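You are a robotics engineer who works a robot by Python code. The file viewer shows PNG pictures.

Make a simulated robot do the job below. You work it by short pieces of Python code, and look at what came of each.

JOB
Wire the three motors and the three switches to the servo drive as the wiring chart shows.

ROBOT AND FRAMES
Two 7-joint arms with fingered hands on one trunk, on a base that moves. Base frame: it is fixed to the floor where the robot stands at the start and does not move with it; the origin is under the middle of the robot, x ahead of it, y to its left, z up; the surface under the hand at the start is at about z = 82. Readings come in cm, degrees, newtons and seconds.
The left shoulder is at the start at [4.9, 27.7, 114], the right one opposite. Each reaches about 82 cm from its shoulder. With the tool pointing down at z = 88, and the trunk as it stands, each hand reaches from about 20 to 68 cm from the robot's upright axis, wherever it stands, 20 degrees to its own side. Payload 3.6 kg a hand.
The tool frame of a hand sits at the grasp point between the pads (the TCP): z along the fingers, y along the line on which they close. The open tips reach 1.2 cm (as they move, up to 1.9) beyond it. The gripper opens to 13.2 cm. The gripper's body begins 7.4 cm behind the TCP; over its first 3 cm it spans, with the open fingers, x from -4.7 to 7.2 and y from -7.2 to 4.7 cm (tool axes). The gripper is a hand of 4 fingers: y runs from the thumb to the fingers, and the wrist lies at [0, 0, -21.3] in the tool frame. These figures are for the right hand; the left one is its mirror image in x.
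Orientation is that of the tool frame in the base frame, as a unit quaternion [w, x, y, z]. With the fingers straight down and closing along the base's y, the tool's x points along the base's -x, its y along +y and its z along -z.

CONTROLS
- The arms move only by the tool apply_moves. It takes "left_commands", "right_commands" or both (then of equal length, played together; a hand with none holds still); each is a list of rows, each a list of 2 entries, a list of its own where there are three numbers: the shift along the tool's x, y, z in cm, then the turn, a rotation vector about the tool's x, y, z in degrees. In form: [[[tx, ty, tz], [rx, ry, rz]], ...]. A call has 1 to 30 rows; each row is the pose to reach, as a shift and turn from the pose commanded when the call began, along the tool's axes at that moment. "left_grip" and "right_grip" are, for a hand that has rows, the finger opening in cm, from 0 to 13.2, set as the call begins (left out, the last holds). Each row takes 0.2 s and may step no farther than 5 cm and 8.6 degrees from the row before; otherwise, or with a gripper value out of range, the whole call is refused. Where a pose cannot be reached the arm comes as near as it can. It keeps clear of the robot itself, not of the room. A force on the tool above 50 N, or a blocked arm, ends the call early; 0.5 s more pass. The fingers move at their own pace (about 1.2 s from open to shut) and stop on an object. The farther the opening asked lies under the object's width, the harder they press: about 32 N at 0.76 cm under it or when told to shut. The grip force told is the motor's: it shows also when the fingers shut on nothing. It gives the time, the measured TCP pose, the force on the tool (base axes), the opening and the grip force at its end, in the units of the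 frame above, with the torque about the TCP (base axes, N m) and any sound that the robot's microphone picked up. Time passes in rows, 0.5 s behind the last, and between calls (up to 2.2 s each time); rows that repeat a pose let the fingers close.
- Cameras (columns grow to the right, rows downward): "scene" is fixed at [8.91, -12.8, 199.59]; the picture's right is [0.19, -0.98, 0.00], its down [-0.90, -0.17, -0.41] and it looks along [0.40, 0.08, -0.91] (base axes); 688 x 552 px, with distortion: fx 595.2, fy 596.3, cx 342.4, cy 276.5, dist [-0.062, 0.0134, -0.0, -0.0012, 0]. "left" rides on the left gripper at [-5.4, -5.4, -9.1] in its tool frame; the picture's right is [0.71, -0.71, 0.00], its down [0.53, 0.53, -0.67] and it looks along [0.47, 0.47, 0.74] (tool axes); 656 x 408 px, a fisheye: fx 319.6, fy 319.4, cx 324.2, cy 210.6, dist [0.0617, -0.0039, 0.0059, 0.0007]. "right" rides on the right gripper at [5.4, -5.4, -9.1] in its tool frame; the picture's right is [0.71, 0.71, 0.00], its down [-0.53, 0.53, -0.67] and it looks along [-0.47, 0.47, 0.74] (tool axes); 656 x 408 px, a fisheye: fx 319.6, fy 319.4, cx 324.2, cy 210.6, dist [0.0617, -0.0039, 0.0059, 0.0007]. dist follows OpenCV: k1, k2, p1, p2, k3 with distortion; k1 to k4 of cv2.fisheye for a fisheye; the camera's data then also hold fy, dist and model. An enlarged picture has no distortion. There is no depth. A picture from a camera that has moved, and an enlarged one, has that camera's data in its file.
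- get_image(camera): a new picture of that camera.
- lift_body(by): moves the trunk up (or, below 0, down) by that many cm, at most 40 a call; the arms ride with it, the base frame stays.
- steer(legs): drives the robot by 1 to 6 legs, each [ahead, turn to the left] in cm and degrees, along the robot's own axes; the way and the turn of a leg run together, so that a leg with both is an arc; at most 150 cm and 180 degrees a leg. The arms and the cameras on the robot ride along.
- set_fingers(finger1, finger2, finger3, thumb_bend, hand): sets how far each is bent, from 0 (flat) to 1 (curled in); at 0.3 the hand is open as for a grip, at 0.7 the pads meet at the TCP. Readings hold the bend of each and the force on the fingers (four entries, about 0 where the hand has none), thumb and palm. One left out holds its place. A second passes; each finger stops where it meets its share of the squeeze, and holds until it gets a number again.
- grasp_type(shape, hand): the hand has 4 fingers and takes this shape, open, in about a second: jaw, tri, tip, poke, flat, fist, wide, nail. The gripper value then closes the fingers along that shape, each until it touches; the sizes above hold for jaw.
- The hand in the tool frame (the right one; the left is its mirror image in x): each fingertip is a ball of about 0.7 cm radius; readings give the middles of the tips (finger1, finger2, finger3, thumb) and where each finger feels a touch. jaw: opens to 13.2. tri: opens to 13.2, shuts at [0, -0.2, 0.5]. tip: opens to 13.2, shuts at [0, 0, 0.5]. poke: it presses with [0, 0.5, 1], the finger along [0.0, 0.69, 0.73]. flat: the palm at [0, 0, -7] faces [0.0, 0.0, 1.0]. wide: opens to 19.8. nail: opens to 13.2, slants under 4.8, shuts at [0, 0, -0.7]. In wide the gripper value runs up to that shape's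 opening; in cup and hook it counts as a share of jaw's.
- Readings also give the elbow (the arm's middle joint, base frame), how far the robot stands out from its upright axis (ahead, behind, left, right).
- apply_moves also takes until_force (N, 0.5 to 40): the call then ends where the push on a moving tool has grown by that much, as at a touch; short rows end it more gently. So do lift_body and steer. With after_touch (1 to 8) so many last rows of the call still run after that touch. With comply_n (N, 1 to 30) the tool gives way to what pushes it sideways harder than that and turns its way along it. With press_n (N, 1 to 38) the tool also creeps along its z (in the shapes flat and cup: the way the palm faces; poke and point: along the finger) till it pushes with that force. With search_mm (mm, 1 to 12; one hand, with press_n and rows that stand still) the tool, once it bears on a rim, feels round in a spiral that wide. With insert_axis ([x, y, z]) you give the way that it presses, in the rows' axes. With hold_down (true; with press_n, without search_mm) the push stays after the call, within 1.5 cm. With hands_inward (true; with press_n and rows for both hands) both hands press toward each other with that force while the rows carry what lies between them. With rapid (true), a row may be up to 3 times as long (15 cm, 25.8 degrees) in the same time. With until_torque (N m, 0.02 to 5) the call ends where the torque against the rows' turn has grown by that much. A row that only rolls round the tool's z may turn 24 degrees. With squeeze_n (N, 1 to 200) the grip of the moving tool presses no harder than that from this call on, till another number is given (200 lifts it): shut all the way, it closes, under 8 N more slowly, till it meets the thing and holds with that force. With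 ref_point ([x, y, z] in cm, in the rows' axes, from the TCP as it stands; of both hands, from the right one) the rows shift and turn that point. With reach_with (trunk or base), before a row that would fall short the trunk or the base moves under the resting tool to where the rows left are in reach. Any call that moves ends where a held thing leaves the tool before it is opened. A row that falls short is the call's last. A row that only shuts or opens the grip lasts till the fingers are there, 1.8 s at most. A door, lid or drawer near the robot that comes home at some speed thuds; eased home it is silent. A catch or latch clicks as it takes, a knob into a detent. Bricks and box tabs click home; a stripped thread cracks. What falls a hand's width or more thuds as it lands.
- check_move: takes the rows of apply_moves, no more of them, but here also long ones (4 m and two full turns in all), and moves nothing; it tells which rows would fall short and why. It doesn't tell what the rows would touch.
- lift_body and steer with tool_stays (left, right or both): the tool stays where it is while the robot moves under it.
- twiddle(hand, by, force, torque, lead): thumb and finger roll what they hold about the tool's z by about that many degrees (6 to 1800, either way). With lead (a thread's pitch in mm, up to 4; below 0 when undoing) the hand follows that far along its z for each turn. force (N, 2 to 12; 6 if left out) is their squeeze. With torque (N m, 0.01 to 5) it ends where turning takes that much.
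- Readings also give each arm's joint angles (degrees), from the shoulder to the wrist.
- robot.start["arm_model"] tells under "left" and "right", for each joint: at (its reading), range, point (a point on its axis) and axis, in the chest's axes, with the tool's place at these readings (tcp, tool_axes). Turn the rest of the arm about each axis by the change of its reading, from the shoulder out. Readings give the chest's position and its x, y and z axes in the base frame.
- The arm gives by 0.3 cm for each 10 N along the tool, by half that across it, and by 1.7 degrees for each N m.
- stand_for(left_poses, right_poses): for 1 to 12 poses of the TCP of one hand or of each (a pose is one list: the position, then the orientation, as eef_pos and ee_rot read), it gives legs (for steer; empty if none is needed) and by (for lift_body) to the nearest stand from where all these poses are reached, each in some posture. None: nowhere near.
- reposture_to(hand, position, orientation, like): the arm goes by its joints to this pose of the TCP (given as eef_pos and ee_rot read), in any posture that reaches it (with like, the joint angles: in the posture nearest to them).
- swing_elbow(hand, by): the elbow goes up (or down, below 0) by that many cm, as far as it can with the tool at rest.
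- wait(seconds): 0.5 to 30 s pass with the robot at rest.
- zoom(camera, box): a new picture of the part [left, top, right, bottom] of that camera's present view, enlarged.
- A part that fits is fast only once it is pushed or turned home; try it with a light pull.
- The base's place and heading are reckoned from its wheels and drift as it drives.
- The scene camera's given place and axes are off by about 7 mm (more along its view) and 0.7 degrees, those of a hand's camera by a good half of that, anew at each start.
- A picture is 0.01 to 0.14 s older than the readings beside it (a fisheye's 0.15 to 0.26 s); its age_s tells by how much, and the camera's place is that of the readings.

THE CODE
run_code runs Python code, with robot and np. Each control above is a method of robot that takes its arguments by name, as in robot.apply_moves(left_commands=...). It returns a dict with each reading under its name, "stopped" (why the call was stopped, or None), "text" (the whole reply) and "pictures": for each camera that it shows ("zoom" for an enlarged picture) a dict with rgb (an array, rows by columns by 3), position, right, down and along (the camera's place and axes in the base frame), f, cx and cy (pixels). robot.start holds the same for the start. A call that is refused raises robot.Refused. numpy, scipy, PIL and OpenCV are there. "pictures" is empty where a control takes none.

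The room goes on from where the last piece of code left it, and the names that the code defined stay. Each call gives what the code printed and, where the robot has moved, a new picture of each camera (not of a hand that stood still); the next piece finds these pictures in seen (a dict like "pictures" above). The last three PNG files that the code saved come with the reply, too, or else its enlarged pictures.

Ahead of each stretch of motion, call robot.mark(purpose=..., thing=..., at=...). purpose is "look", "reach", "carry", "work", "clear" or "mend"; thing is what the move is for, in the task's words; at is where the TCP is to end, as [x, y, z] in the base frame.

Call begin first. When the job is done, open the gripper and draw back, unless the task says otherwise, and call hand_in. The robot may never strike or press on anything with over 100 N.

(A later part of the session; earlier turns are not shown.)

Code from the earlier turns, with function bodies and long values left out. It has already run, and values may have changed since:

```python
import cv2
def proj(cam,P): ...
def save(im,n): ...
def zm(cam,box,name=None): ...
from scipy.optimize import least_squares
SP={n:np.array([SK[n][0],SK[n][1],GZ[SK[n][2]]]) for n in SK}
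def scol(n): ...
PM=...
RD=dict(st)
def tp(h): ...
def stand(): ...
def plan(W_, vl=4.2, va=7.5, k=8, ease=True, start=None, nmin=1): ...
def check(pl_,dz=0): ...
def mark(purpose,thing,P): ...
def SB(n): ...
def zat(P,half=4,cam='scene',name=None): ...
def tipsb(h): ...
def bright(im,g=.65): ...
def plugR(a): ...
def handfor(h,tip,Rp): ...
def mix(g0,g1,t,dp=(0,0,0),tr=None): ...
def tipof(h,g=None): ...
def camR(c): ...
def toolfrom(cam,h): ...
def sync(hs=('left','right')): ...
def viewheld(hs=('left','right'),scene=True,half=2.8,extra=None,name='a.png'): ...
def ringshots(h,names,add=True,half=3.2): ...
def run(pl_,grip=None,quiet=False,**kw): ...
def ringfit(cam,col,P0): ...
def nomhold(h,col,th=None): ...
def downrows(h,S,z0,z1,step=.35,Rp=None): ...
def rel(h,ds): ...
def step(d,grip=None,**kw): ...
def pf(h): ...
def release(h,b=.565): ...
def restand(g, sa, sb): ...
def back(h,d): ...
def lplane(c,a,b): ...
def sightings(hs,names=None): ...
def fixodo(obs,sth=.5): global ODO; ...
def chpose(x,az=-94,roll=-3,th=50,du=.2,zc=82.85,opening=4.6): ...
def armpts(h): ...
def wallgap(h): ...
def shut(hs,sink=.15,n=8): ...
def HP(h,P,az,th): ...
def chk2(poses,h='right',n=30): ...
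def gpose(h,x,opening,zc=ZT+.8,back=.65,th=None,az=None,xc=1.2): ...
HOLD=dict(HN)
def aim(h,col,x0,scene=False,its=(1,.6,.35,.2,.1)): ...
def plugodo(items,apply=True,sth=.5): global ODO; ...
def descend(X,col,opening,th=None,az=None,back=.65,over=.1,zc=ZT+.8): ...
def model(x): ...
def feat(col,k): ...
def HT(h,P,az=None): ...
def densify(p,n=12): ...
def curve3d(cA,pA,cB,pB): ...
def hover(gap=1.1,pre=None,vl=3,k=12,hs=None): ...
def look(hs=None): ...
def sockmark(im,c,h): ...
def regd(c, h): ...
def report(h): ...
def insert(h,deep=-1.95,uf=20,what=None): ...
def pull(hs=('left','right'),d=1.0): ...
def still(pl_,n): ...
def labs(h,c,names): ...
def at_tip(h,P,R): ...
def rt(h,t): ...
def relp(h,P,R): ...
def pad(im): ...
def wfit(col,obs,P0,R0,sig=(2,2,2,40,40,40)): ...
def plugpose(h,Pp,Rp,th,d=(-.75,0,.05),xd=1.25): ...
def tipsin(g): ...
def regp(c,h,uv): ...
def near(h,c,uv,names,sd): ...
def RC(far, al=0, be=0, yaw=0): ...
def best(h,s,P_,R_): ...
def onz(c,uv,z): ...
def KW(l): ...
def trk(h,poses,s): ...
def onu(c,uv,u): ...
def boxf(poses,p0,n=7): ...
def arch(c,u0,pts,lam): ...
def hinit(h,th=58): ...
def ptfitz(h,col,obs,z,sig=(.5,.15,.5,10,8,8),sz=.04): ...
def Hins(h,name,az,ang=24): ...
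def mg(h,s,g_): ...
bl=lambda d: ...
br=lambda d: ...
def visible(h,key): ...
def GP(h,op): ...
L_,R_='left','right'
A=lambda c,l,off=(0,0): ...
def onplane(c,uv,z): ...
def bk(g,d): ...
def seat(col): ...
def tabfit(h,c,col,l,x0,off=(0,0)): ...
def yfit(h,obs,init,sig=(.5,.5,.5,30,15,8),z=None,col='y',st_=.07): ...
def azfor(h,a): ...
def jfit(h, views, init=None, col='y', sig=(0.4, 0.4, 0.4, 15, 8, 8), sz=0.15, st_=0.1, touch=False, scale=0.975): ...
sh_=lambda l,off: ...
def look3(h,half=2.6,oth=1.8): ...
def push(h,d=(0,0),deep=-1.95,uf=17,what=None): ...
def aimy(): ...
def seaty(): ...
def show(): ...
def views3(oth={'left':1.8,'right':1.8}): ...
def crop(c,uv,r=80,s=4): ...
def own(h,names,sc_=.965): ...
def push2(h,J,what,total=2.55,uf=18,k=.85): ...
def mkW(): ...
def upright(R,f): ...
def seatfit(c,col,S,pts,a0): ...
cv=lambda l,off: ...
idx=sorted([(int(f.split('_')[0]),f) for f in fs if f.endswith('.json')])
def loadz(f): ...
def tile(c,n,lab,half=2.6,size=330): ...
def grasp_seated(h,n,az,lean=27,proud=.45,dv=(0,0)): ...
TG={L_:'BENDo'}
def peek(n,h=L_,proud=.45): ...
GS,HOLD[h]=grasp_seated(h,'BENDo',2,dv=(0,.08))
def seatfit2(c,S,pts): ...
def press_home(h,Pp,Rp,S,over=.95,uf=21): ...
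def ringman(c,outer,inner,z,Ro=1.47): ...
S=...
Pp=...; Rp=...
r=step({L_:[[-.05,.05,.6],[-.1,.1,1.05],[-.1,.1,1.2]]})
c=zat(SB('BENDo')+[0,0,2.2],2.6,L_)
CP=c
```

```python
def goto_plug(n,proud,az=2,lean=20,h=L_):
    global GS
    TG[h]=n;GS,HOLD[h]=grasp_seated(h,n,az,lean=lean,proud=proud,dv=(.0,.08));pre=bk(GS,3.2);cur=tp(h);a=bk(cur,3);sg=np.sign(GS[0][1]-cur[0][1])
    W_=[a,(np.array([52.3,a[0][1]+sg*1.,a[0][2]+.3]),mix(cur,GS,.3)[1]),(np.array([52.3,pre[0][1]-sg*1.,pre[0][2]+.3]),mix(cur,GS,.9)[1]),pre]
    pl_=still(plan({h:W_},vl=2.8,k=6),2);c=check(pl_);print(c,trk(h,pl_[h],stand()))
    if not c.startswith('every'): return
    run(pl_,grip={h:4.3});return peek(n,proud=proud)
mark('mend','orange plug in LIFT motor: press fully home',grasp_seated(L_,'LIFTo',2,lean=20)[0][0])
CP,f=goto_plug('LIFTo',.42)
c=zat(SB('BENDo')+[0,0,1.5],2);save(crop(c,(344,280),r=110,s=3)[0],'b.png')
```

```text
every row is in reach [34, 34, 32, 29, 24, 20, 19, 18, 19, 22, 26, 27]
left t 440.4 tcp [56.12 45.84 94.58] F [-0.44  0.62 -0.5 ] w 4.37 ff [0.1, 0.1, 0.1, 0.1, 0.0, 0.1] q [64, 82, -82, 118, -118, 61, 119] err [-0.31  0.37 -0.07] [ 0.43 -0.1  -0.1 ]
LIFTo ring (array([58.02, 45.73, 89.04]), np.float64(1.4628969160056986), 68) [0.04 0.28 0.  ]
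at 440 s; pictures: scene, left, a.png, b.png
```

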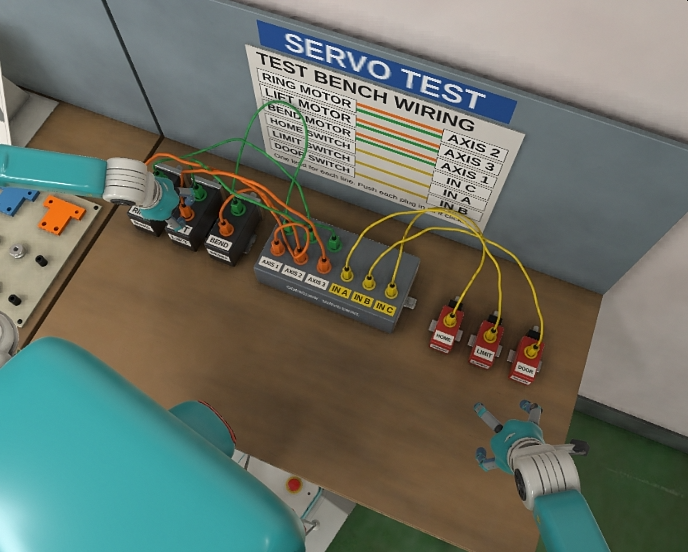

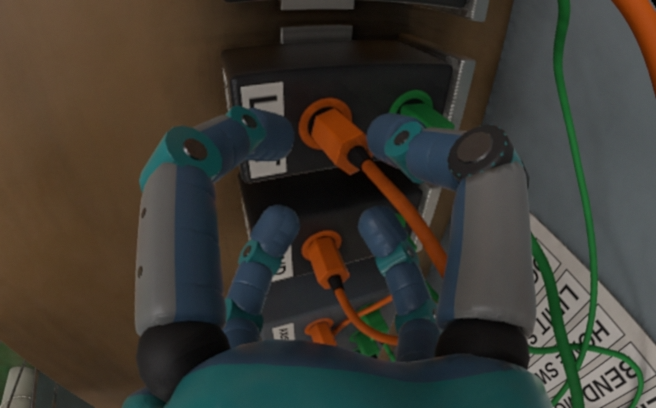

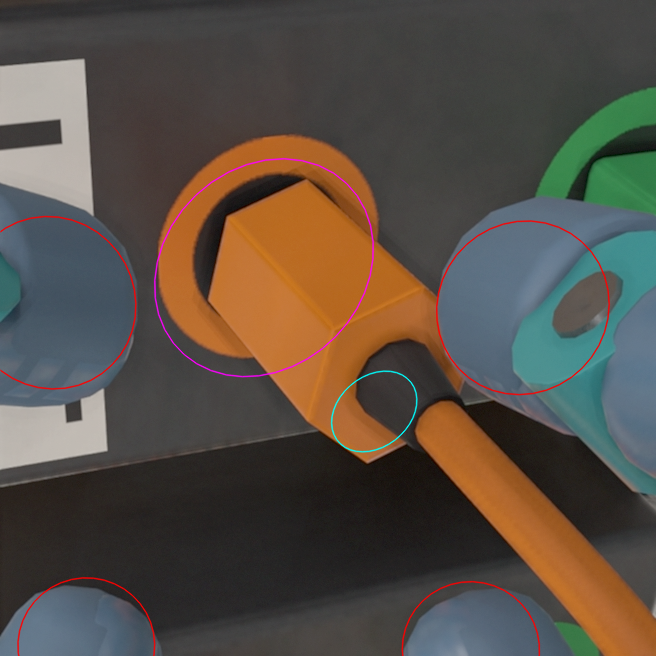

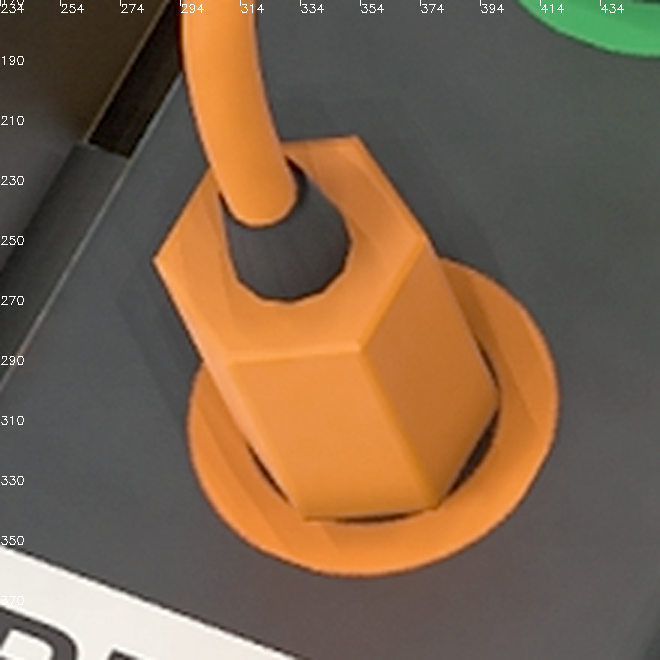

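```python
def grip_press(n,f,proud,az=2,lean=20,h=L_):
    d=f[0]-SB(n);G_,HOLD[h]=grasp_seated(h,n,az,lean=lean,proud=proud,dv=(d[0]+.05,d[1]))
    r=run(plan({h:[G_]},vl=.7,k=3),until_force=5)
    if r['stopped']: return
    r=step({h:[[0,0,0]]},grip={h:1.0},squeeze_n=24)
    mark('work','orange plug: press fully home',tp(h)[0]-[0,0,proud])
    tot=proud+1.3;r=step({h:[[0,0,-z*tot] for z in(.25,.5,.75,1)]},until_force=24);print(r.get('heard'),RD[h+'_torque'])
    save(bright(zat(SB(n)+[0,0,2.2],2.6,h)['rgb']),'a.png');return r
r=grip_press('LIFTo',f,.42)
```

```text
left t 442.3 tcp [57.73 45.56 91.69] F [ 0.41 -0.94  0.2 ] w 4.37 ff [0.0, 0.1, 0.0, 0.0, 0.0, 0.0] q [62, 77, -82, 112, -119, 58, 118] err [ 0.13 -0.15  0.04] [0.01 0.27 0.28]
left_mean force [0.0, 0.07, 0.21]
right_mean force [-0.04, -0.02, -0.14]
left t 443.9 tcp [57.76 45.56 91.63] F [-2.27 -0.38  0.3 ] w 2.52 ff [10.7, 9.2, 12.4, 0.0, 12.6, 0.0]
left t 445.2 tcp [57.48 45.63 91.06] F [-4.59  1.37 19.  ] w 2.58 ff [23.4, 19.8, 18.9, 0.0, 21.3, 0.0]
None [0.08, 0.12, 0.04]
at 445 s; pictures: scene, left, a.png
```

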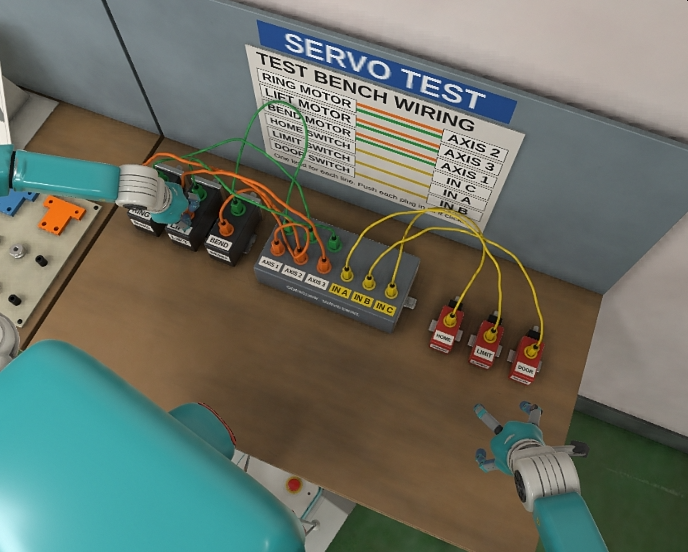

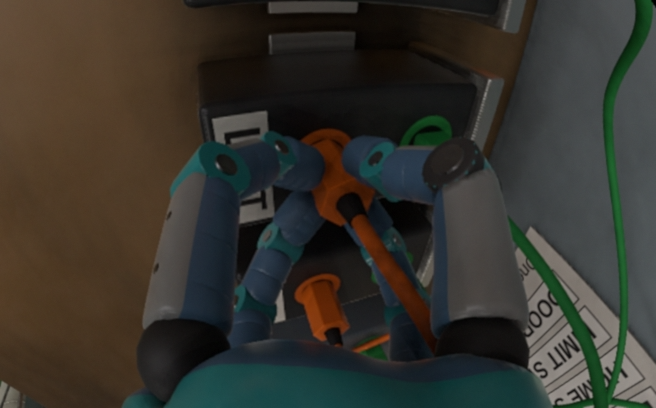

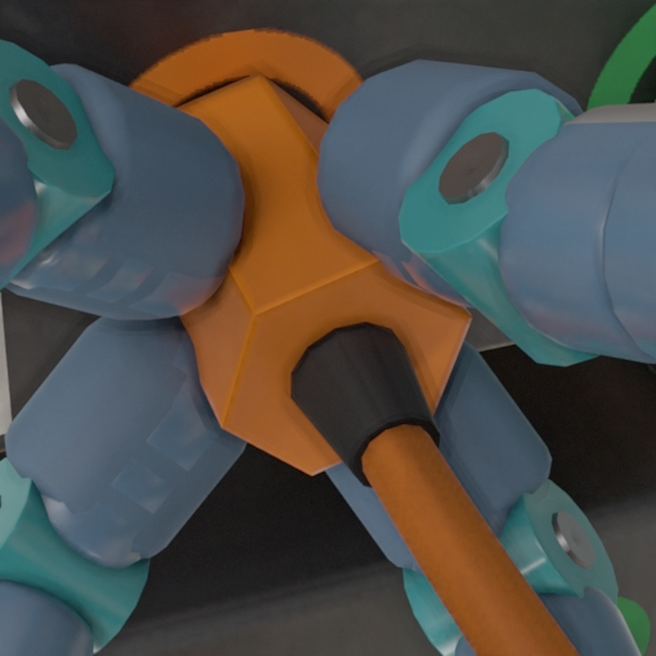

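```python
r=step({L_:[[-.1,0,.6],[-.15,0,1.0]]})
mark('mend','orange plug in RING motor: press fully home',grasp_seated(L_,'RINGo',2,lean=20)[0][0])
CP,f=goto_plug('RINGo',.2)
c=zat(SB('LIFTo')+[0,0,1.5],2);save(crop(c,(344,280),r=110,s=3)[0],'b.png')
```

```text
left t 446.0 tcp [57.51 45.66 91.1 ] F [ 0.09 -0.9   1.9 ] w 2.58 ff [17.7, 15.3, 18.9, 0.1, 21.0, 0.0]
every row is in reach [32, 32, 30, 27, 22, 19, 20, 22, 26, 30, 31]
left t 449.4 tcp [56.47 54.89 94.09] F [ 0.61 -0.48 -1.1 ] w 4.39 ff [0.0, 0.0, 0.0, 0.0, 0.0, 0.0] q [61, 93, -84, 113, -110, 49, 103] err [ 0.05 -0.06 -0.33] [-0.45  0.14 -0.17]
RINGo ring (array([58.35, 55.14, 89.04]), np.float64(1.4637636801500291), 67) [0.37 0.22 0.  ]
at 449 s; pictures: scene, left, a.png, b.png
```

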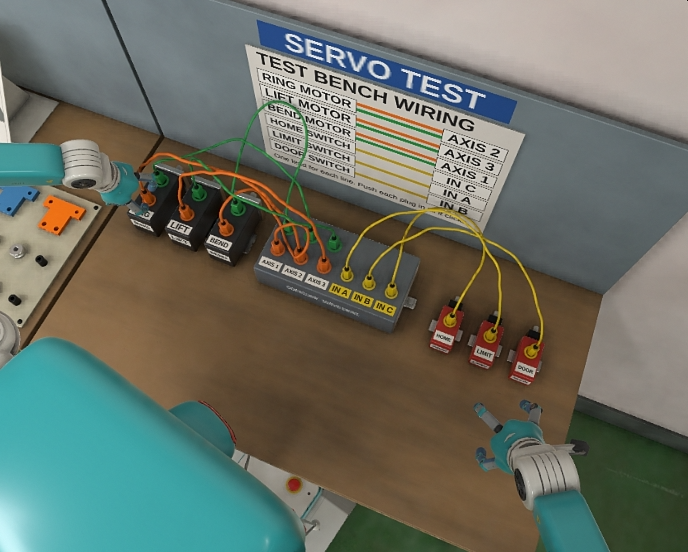

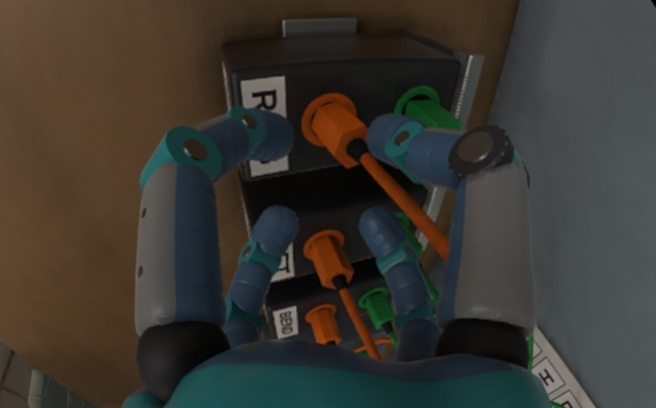

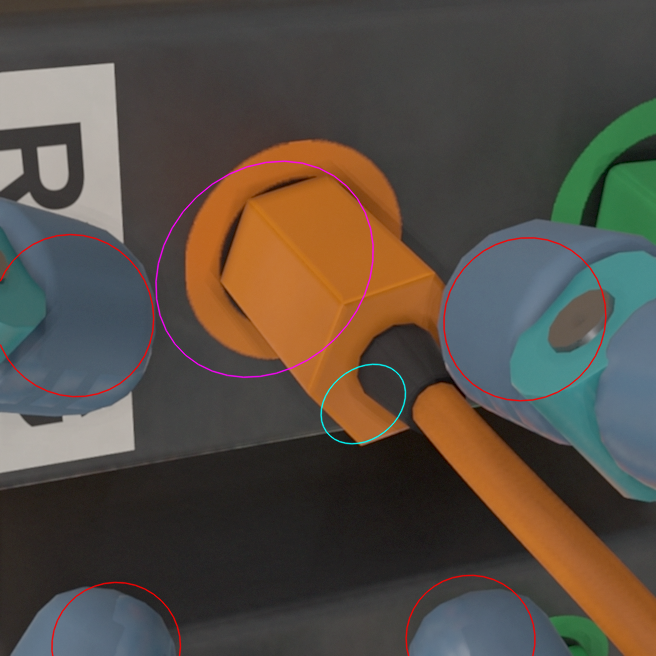

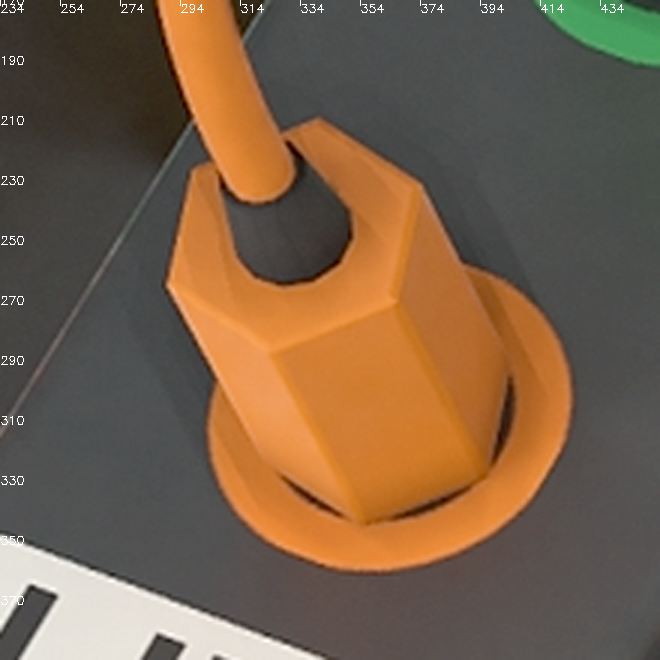

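```python
S=ringman(CP,[(186,268),(196,218),(230,172),(280,145),(320,141),(370,162),(398,205),(200,322),(240,352)],[(221,272),(232,222),(270,188),(310,177),(230,300)],89.04)
seatfit(CP,'o',S,[('f',(327,178)),('f',(250,203)),('f',(224,281)),('b',(343,305)),('b',(310,392)),('b',(360,445)),('b',(435,272))],0)
zs=[(i,fn) for i,fn in idx if 'zoom' in fn][-1];print(zs)
c=loadz(zs[1]);print(c['position'],c['f'])
save(cv2.resize(bright(c['rgb'])[0:460,140:520],None,fx=2.5,fy=2.5,interpolation=cv2.INTER_CUBIC),'a.png')
```

```text
ring [58.38 55.11 88.98] 0.016
[  0.03   0.     0.06  -1.72   1.42 -19.6    0.96] sd [0.07 0.52 0.47] cost 4.0
(1327, '1327_zoom.json')
[ 39.79  14.46 108.48] 1000.9
at 449 s; pictures: a.png
```

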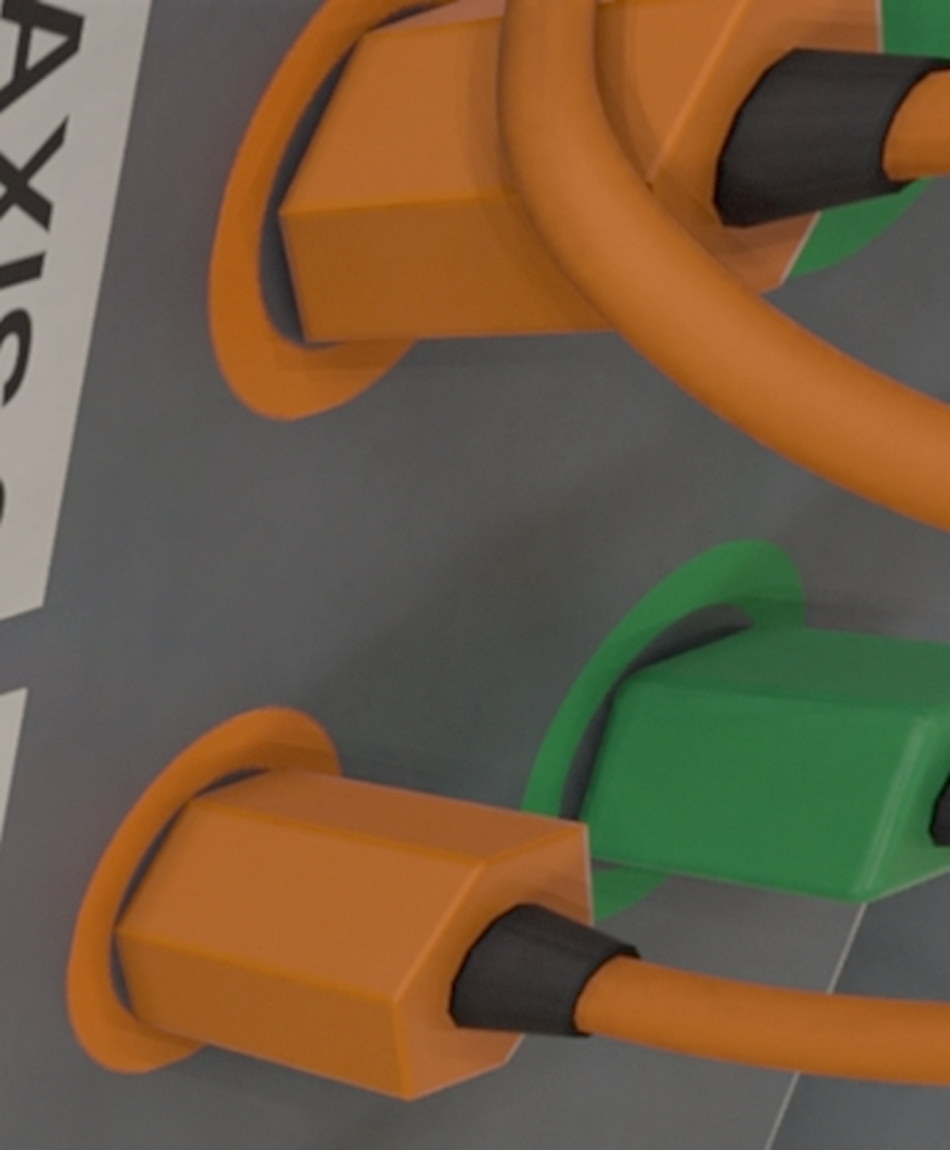

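```python
h=L_;cur=tp(h)
for P in[(42,58,99),(40,58,98),(44,58,100),(40,62,99)]:
    for f_ in(0,.7): print(P,f_,trk(h,[(np.array(P,float),upright(cur[1],f_))],stand()))
EN=(np.array([42,58,99.]),upright(cur[1],.7));pl_=plan({h:[(cur[0]+[-4.5,.3,2],cur[1]),EN]},vl=3.5);c=check(pl_);print(c,trk(h,pl_[h],stand()))
```

```text
(42, 58, 99) 0 [5]
(42, 58, 99) 0.7 [14]
(40, 58, 98) 0 [2]
(40, 58, 98) 0.7 [10]
(44, 58, 100) 0 [8]
(44, 58, 100) 0.7 [18]
(40, 62, 99) 0 [6]
(40, 62, 99) 0.7 [14]
every row is in reach [29, 24, 20, 18, 17, 15, 14]
at 449 s; pictures: scene
```

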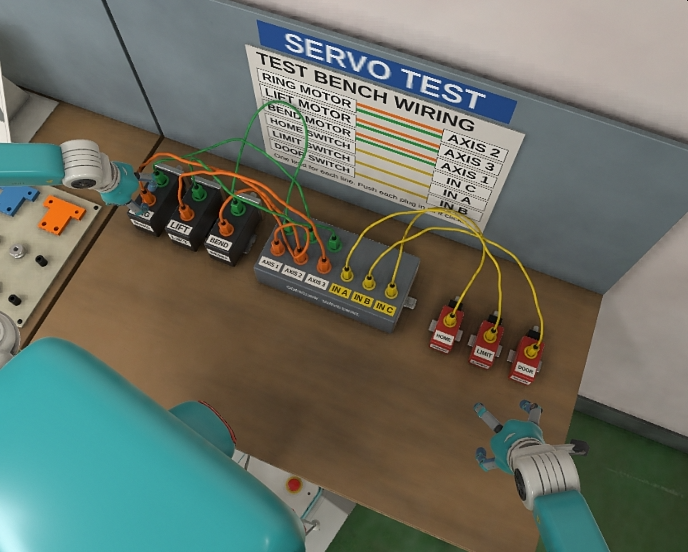

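```python
mark('clear','hands clear of the wired drive',EN[0])
r=run(pl_,grip={L_:8.})
ims=[]
for n in SP:
    col=scol(n);P=SB(n)+[0,0,PM[col]['L']/2];cc=zat(P,2);im=bright(cc['rgb']).copy()
    u=proj(cc,P+[0,0,PM[col]['L']/2])[0];cv2.circle(im,tuple(u.round().astype(int).tolist()),22,(255,0,255),1)
    im=np.ascontiguousarray(im[174:394,234:454]);im=cv2.resize(im,None,fx=1.45,fy=1.45,interpolation=cv2.INTER_CUBIC);cv2.putText(im,n,(4,18),0,.6,(255,255,255),2);ims.append(im)
save(np.vstack([np.hstack(ims[i:i+6]) for i in(0,6,12)]),'b.png')
save(bright(zm('scene',[110,60,570,420])['rgb']),'a.png')
```

```text
left t 451.4 tcp [41.81 58.05 99.05] F [ 0.16 -0.27  0.4 ] w 7.91 ff [0.0, 0.1, 0.1, 0.1, 0.0, 0.0] q [59, 115, -82, 132, -93, 56, 92] err [-0.19  0.05  0.05] [0.28 0.01 0.16]
at 451 s; pictures: scene, left, b.png, a.png
```

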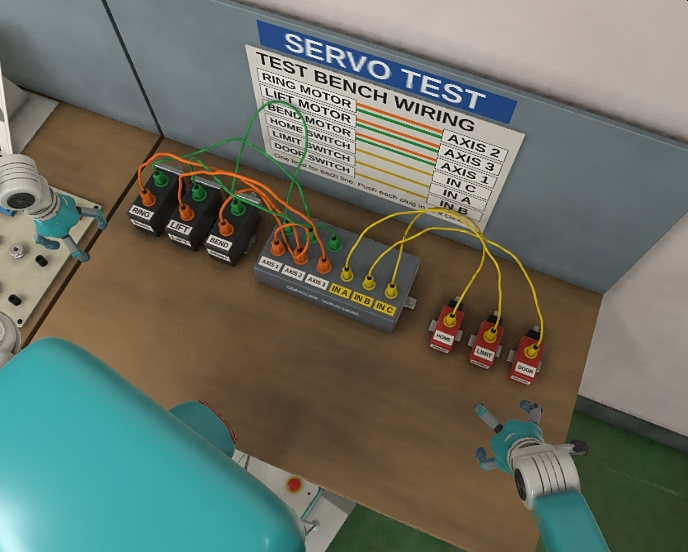

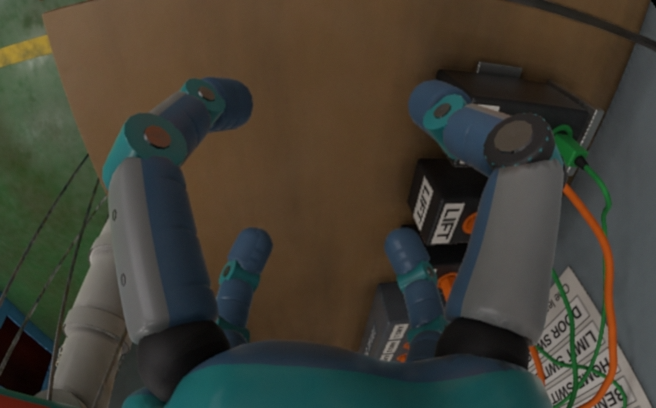

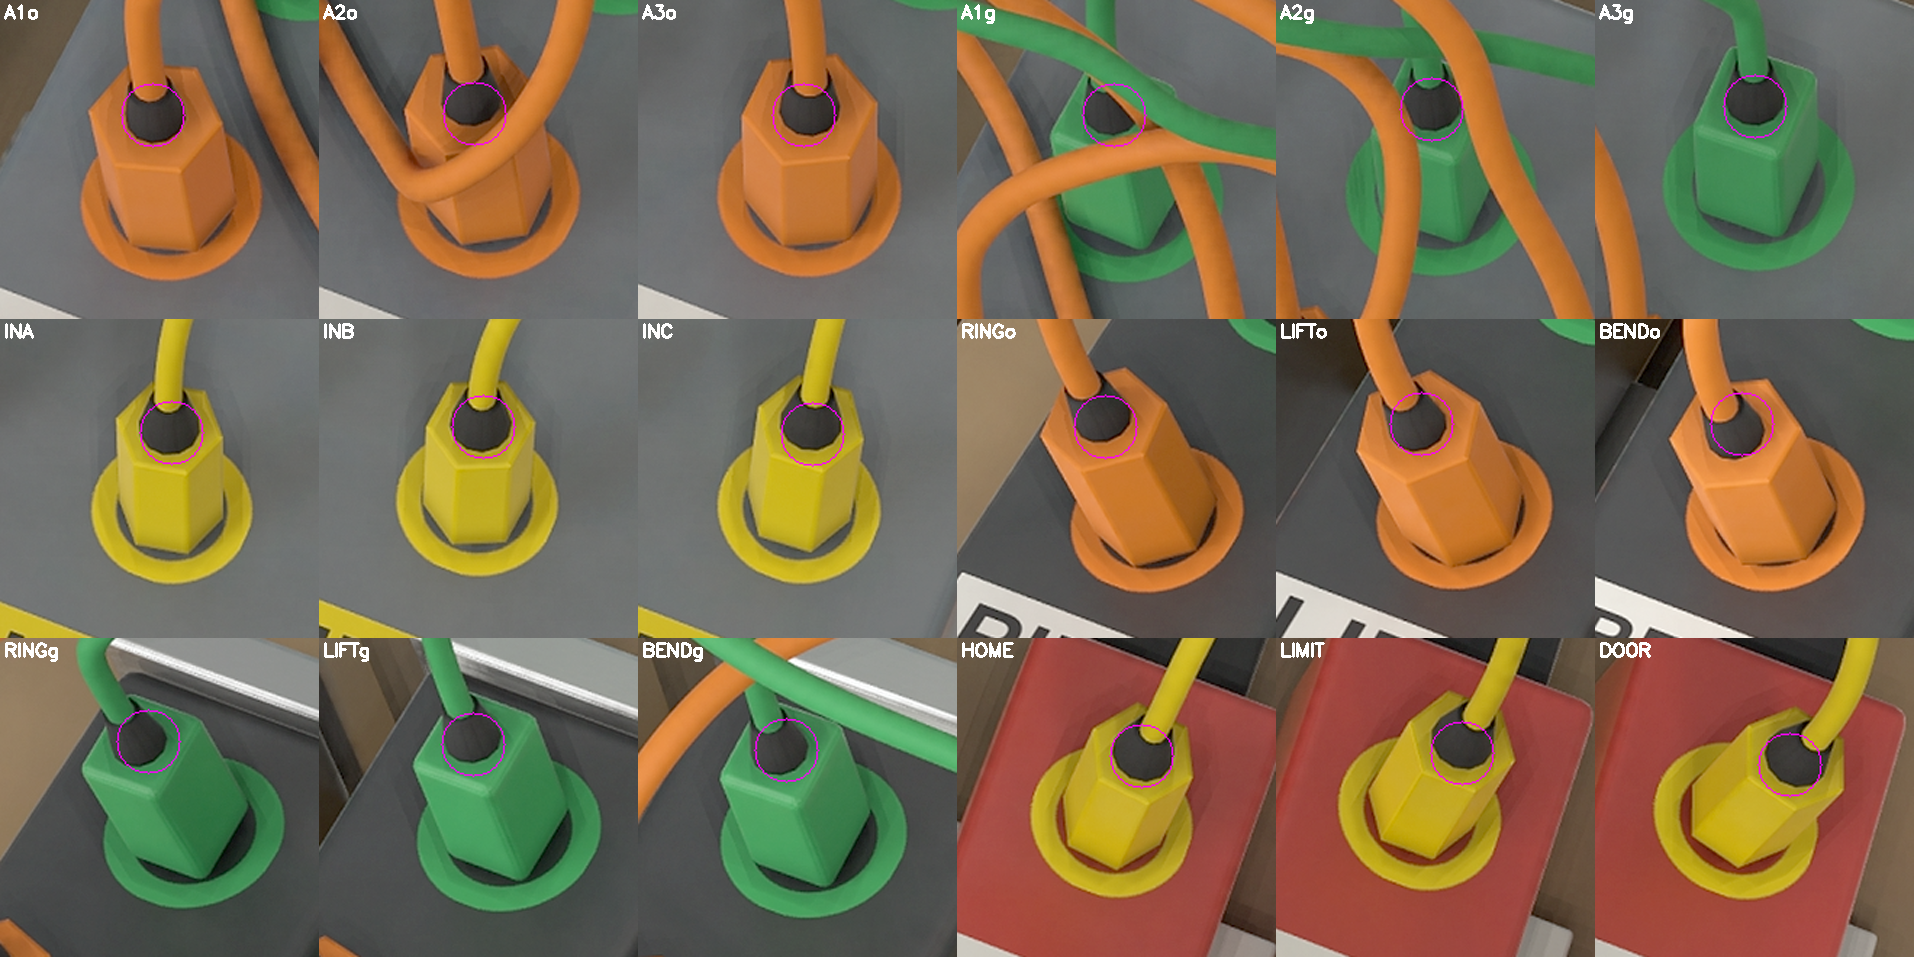

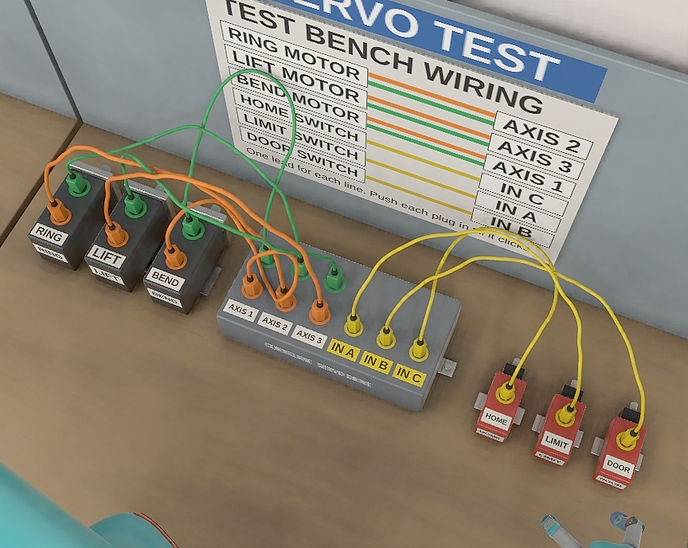

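Request:
hand_in()

```text
Handed in.
```

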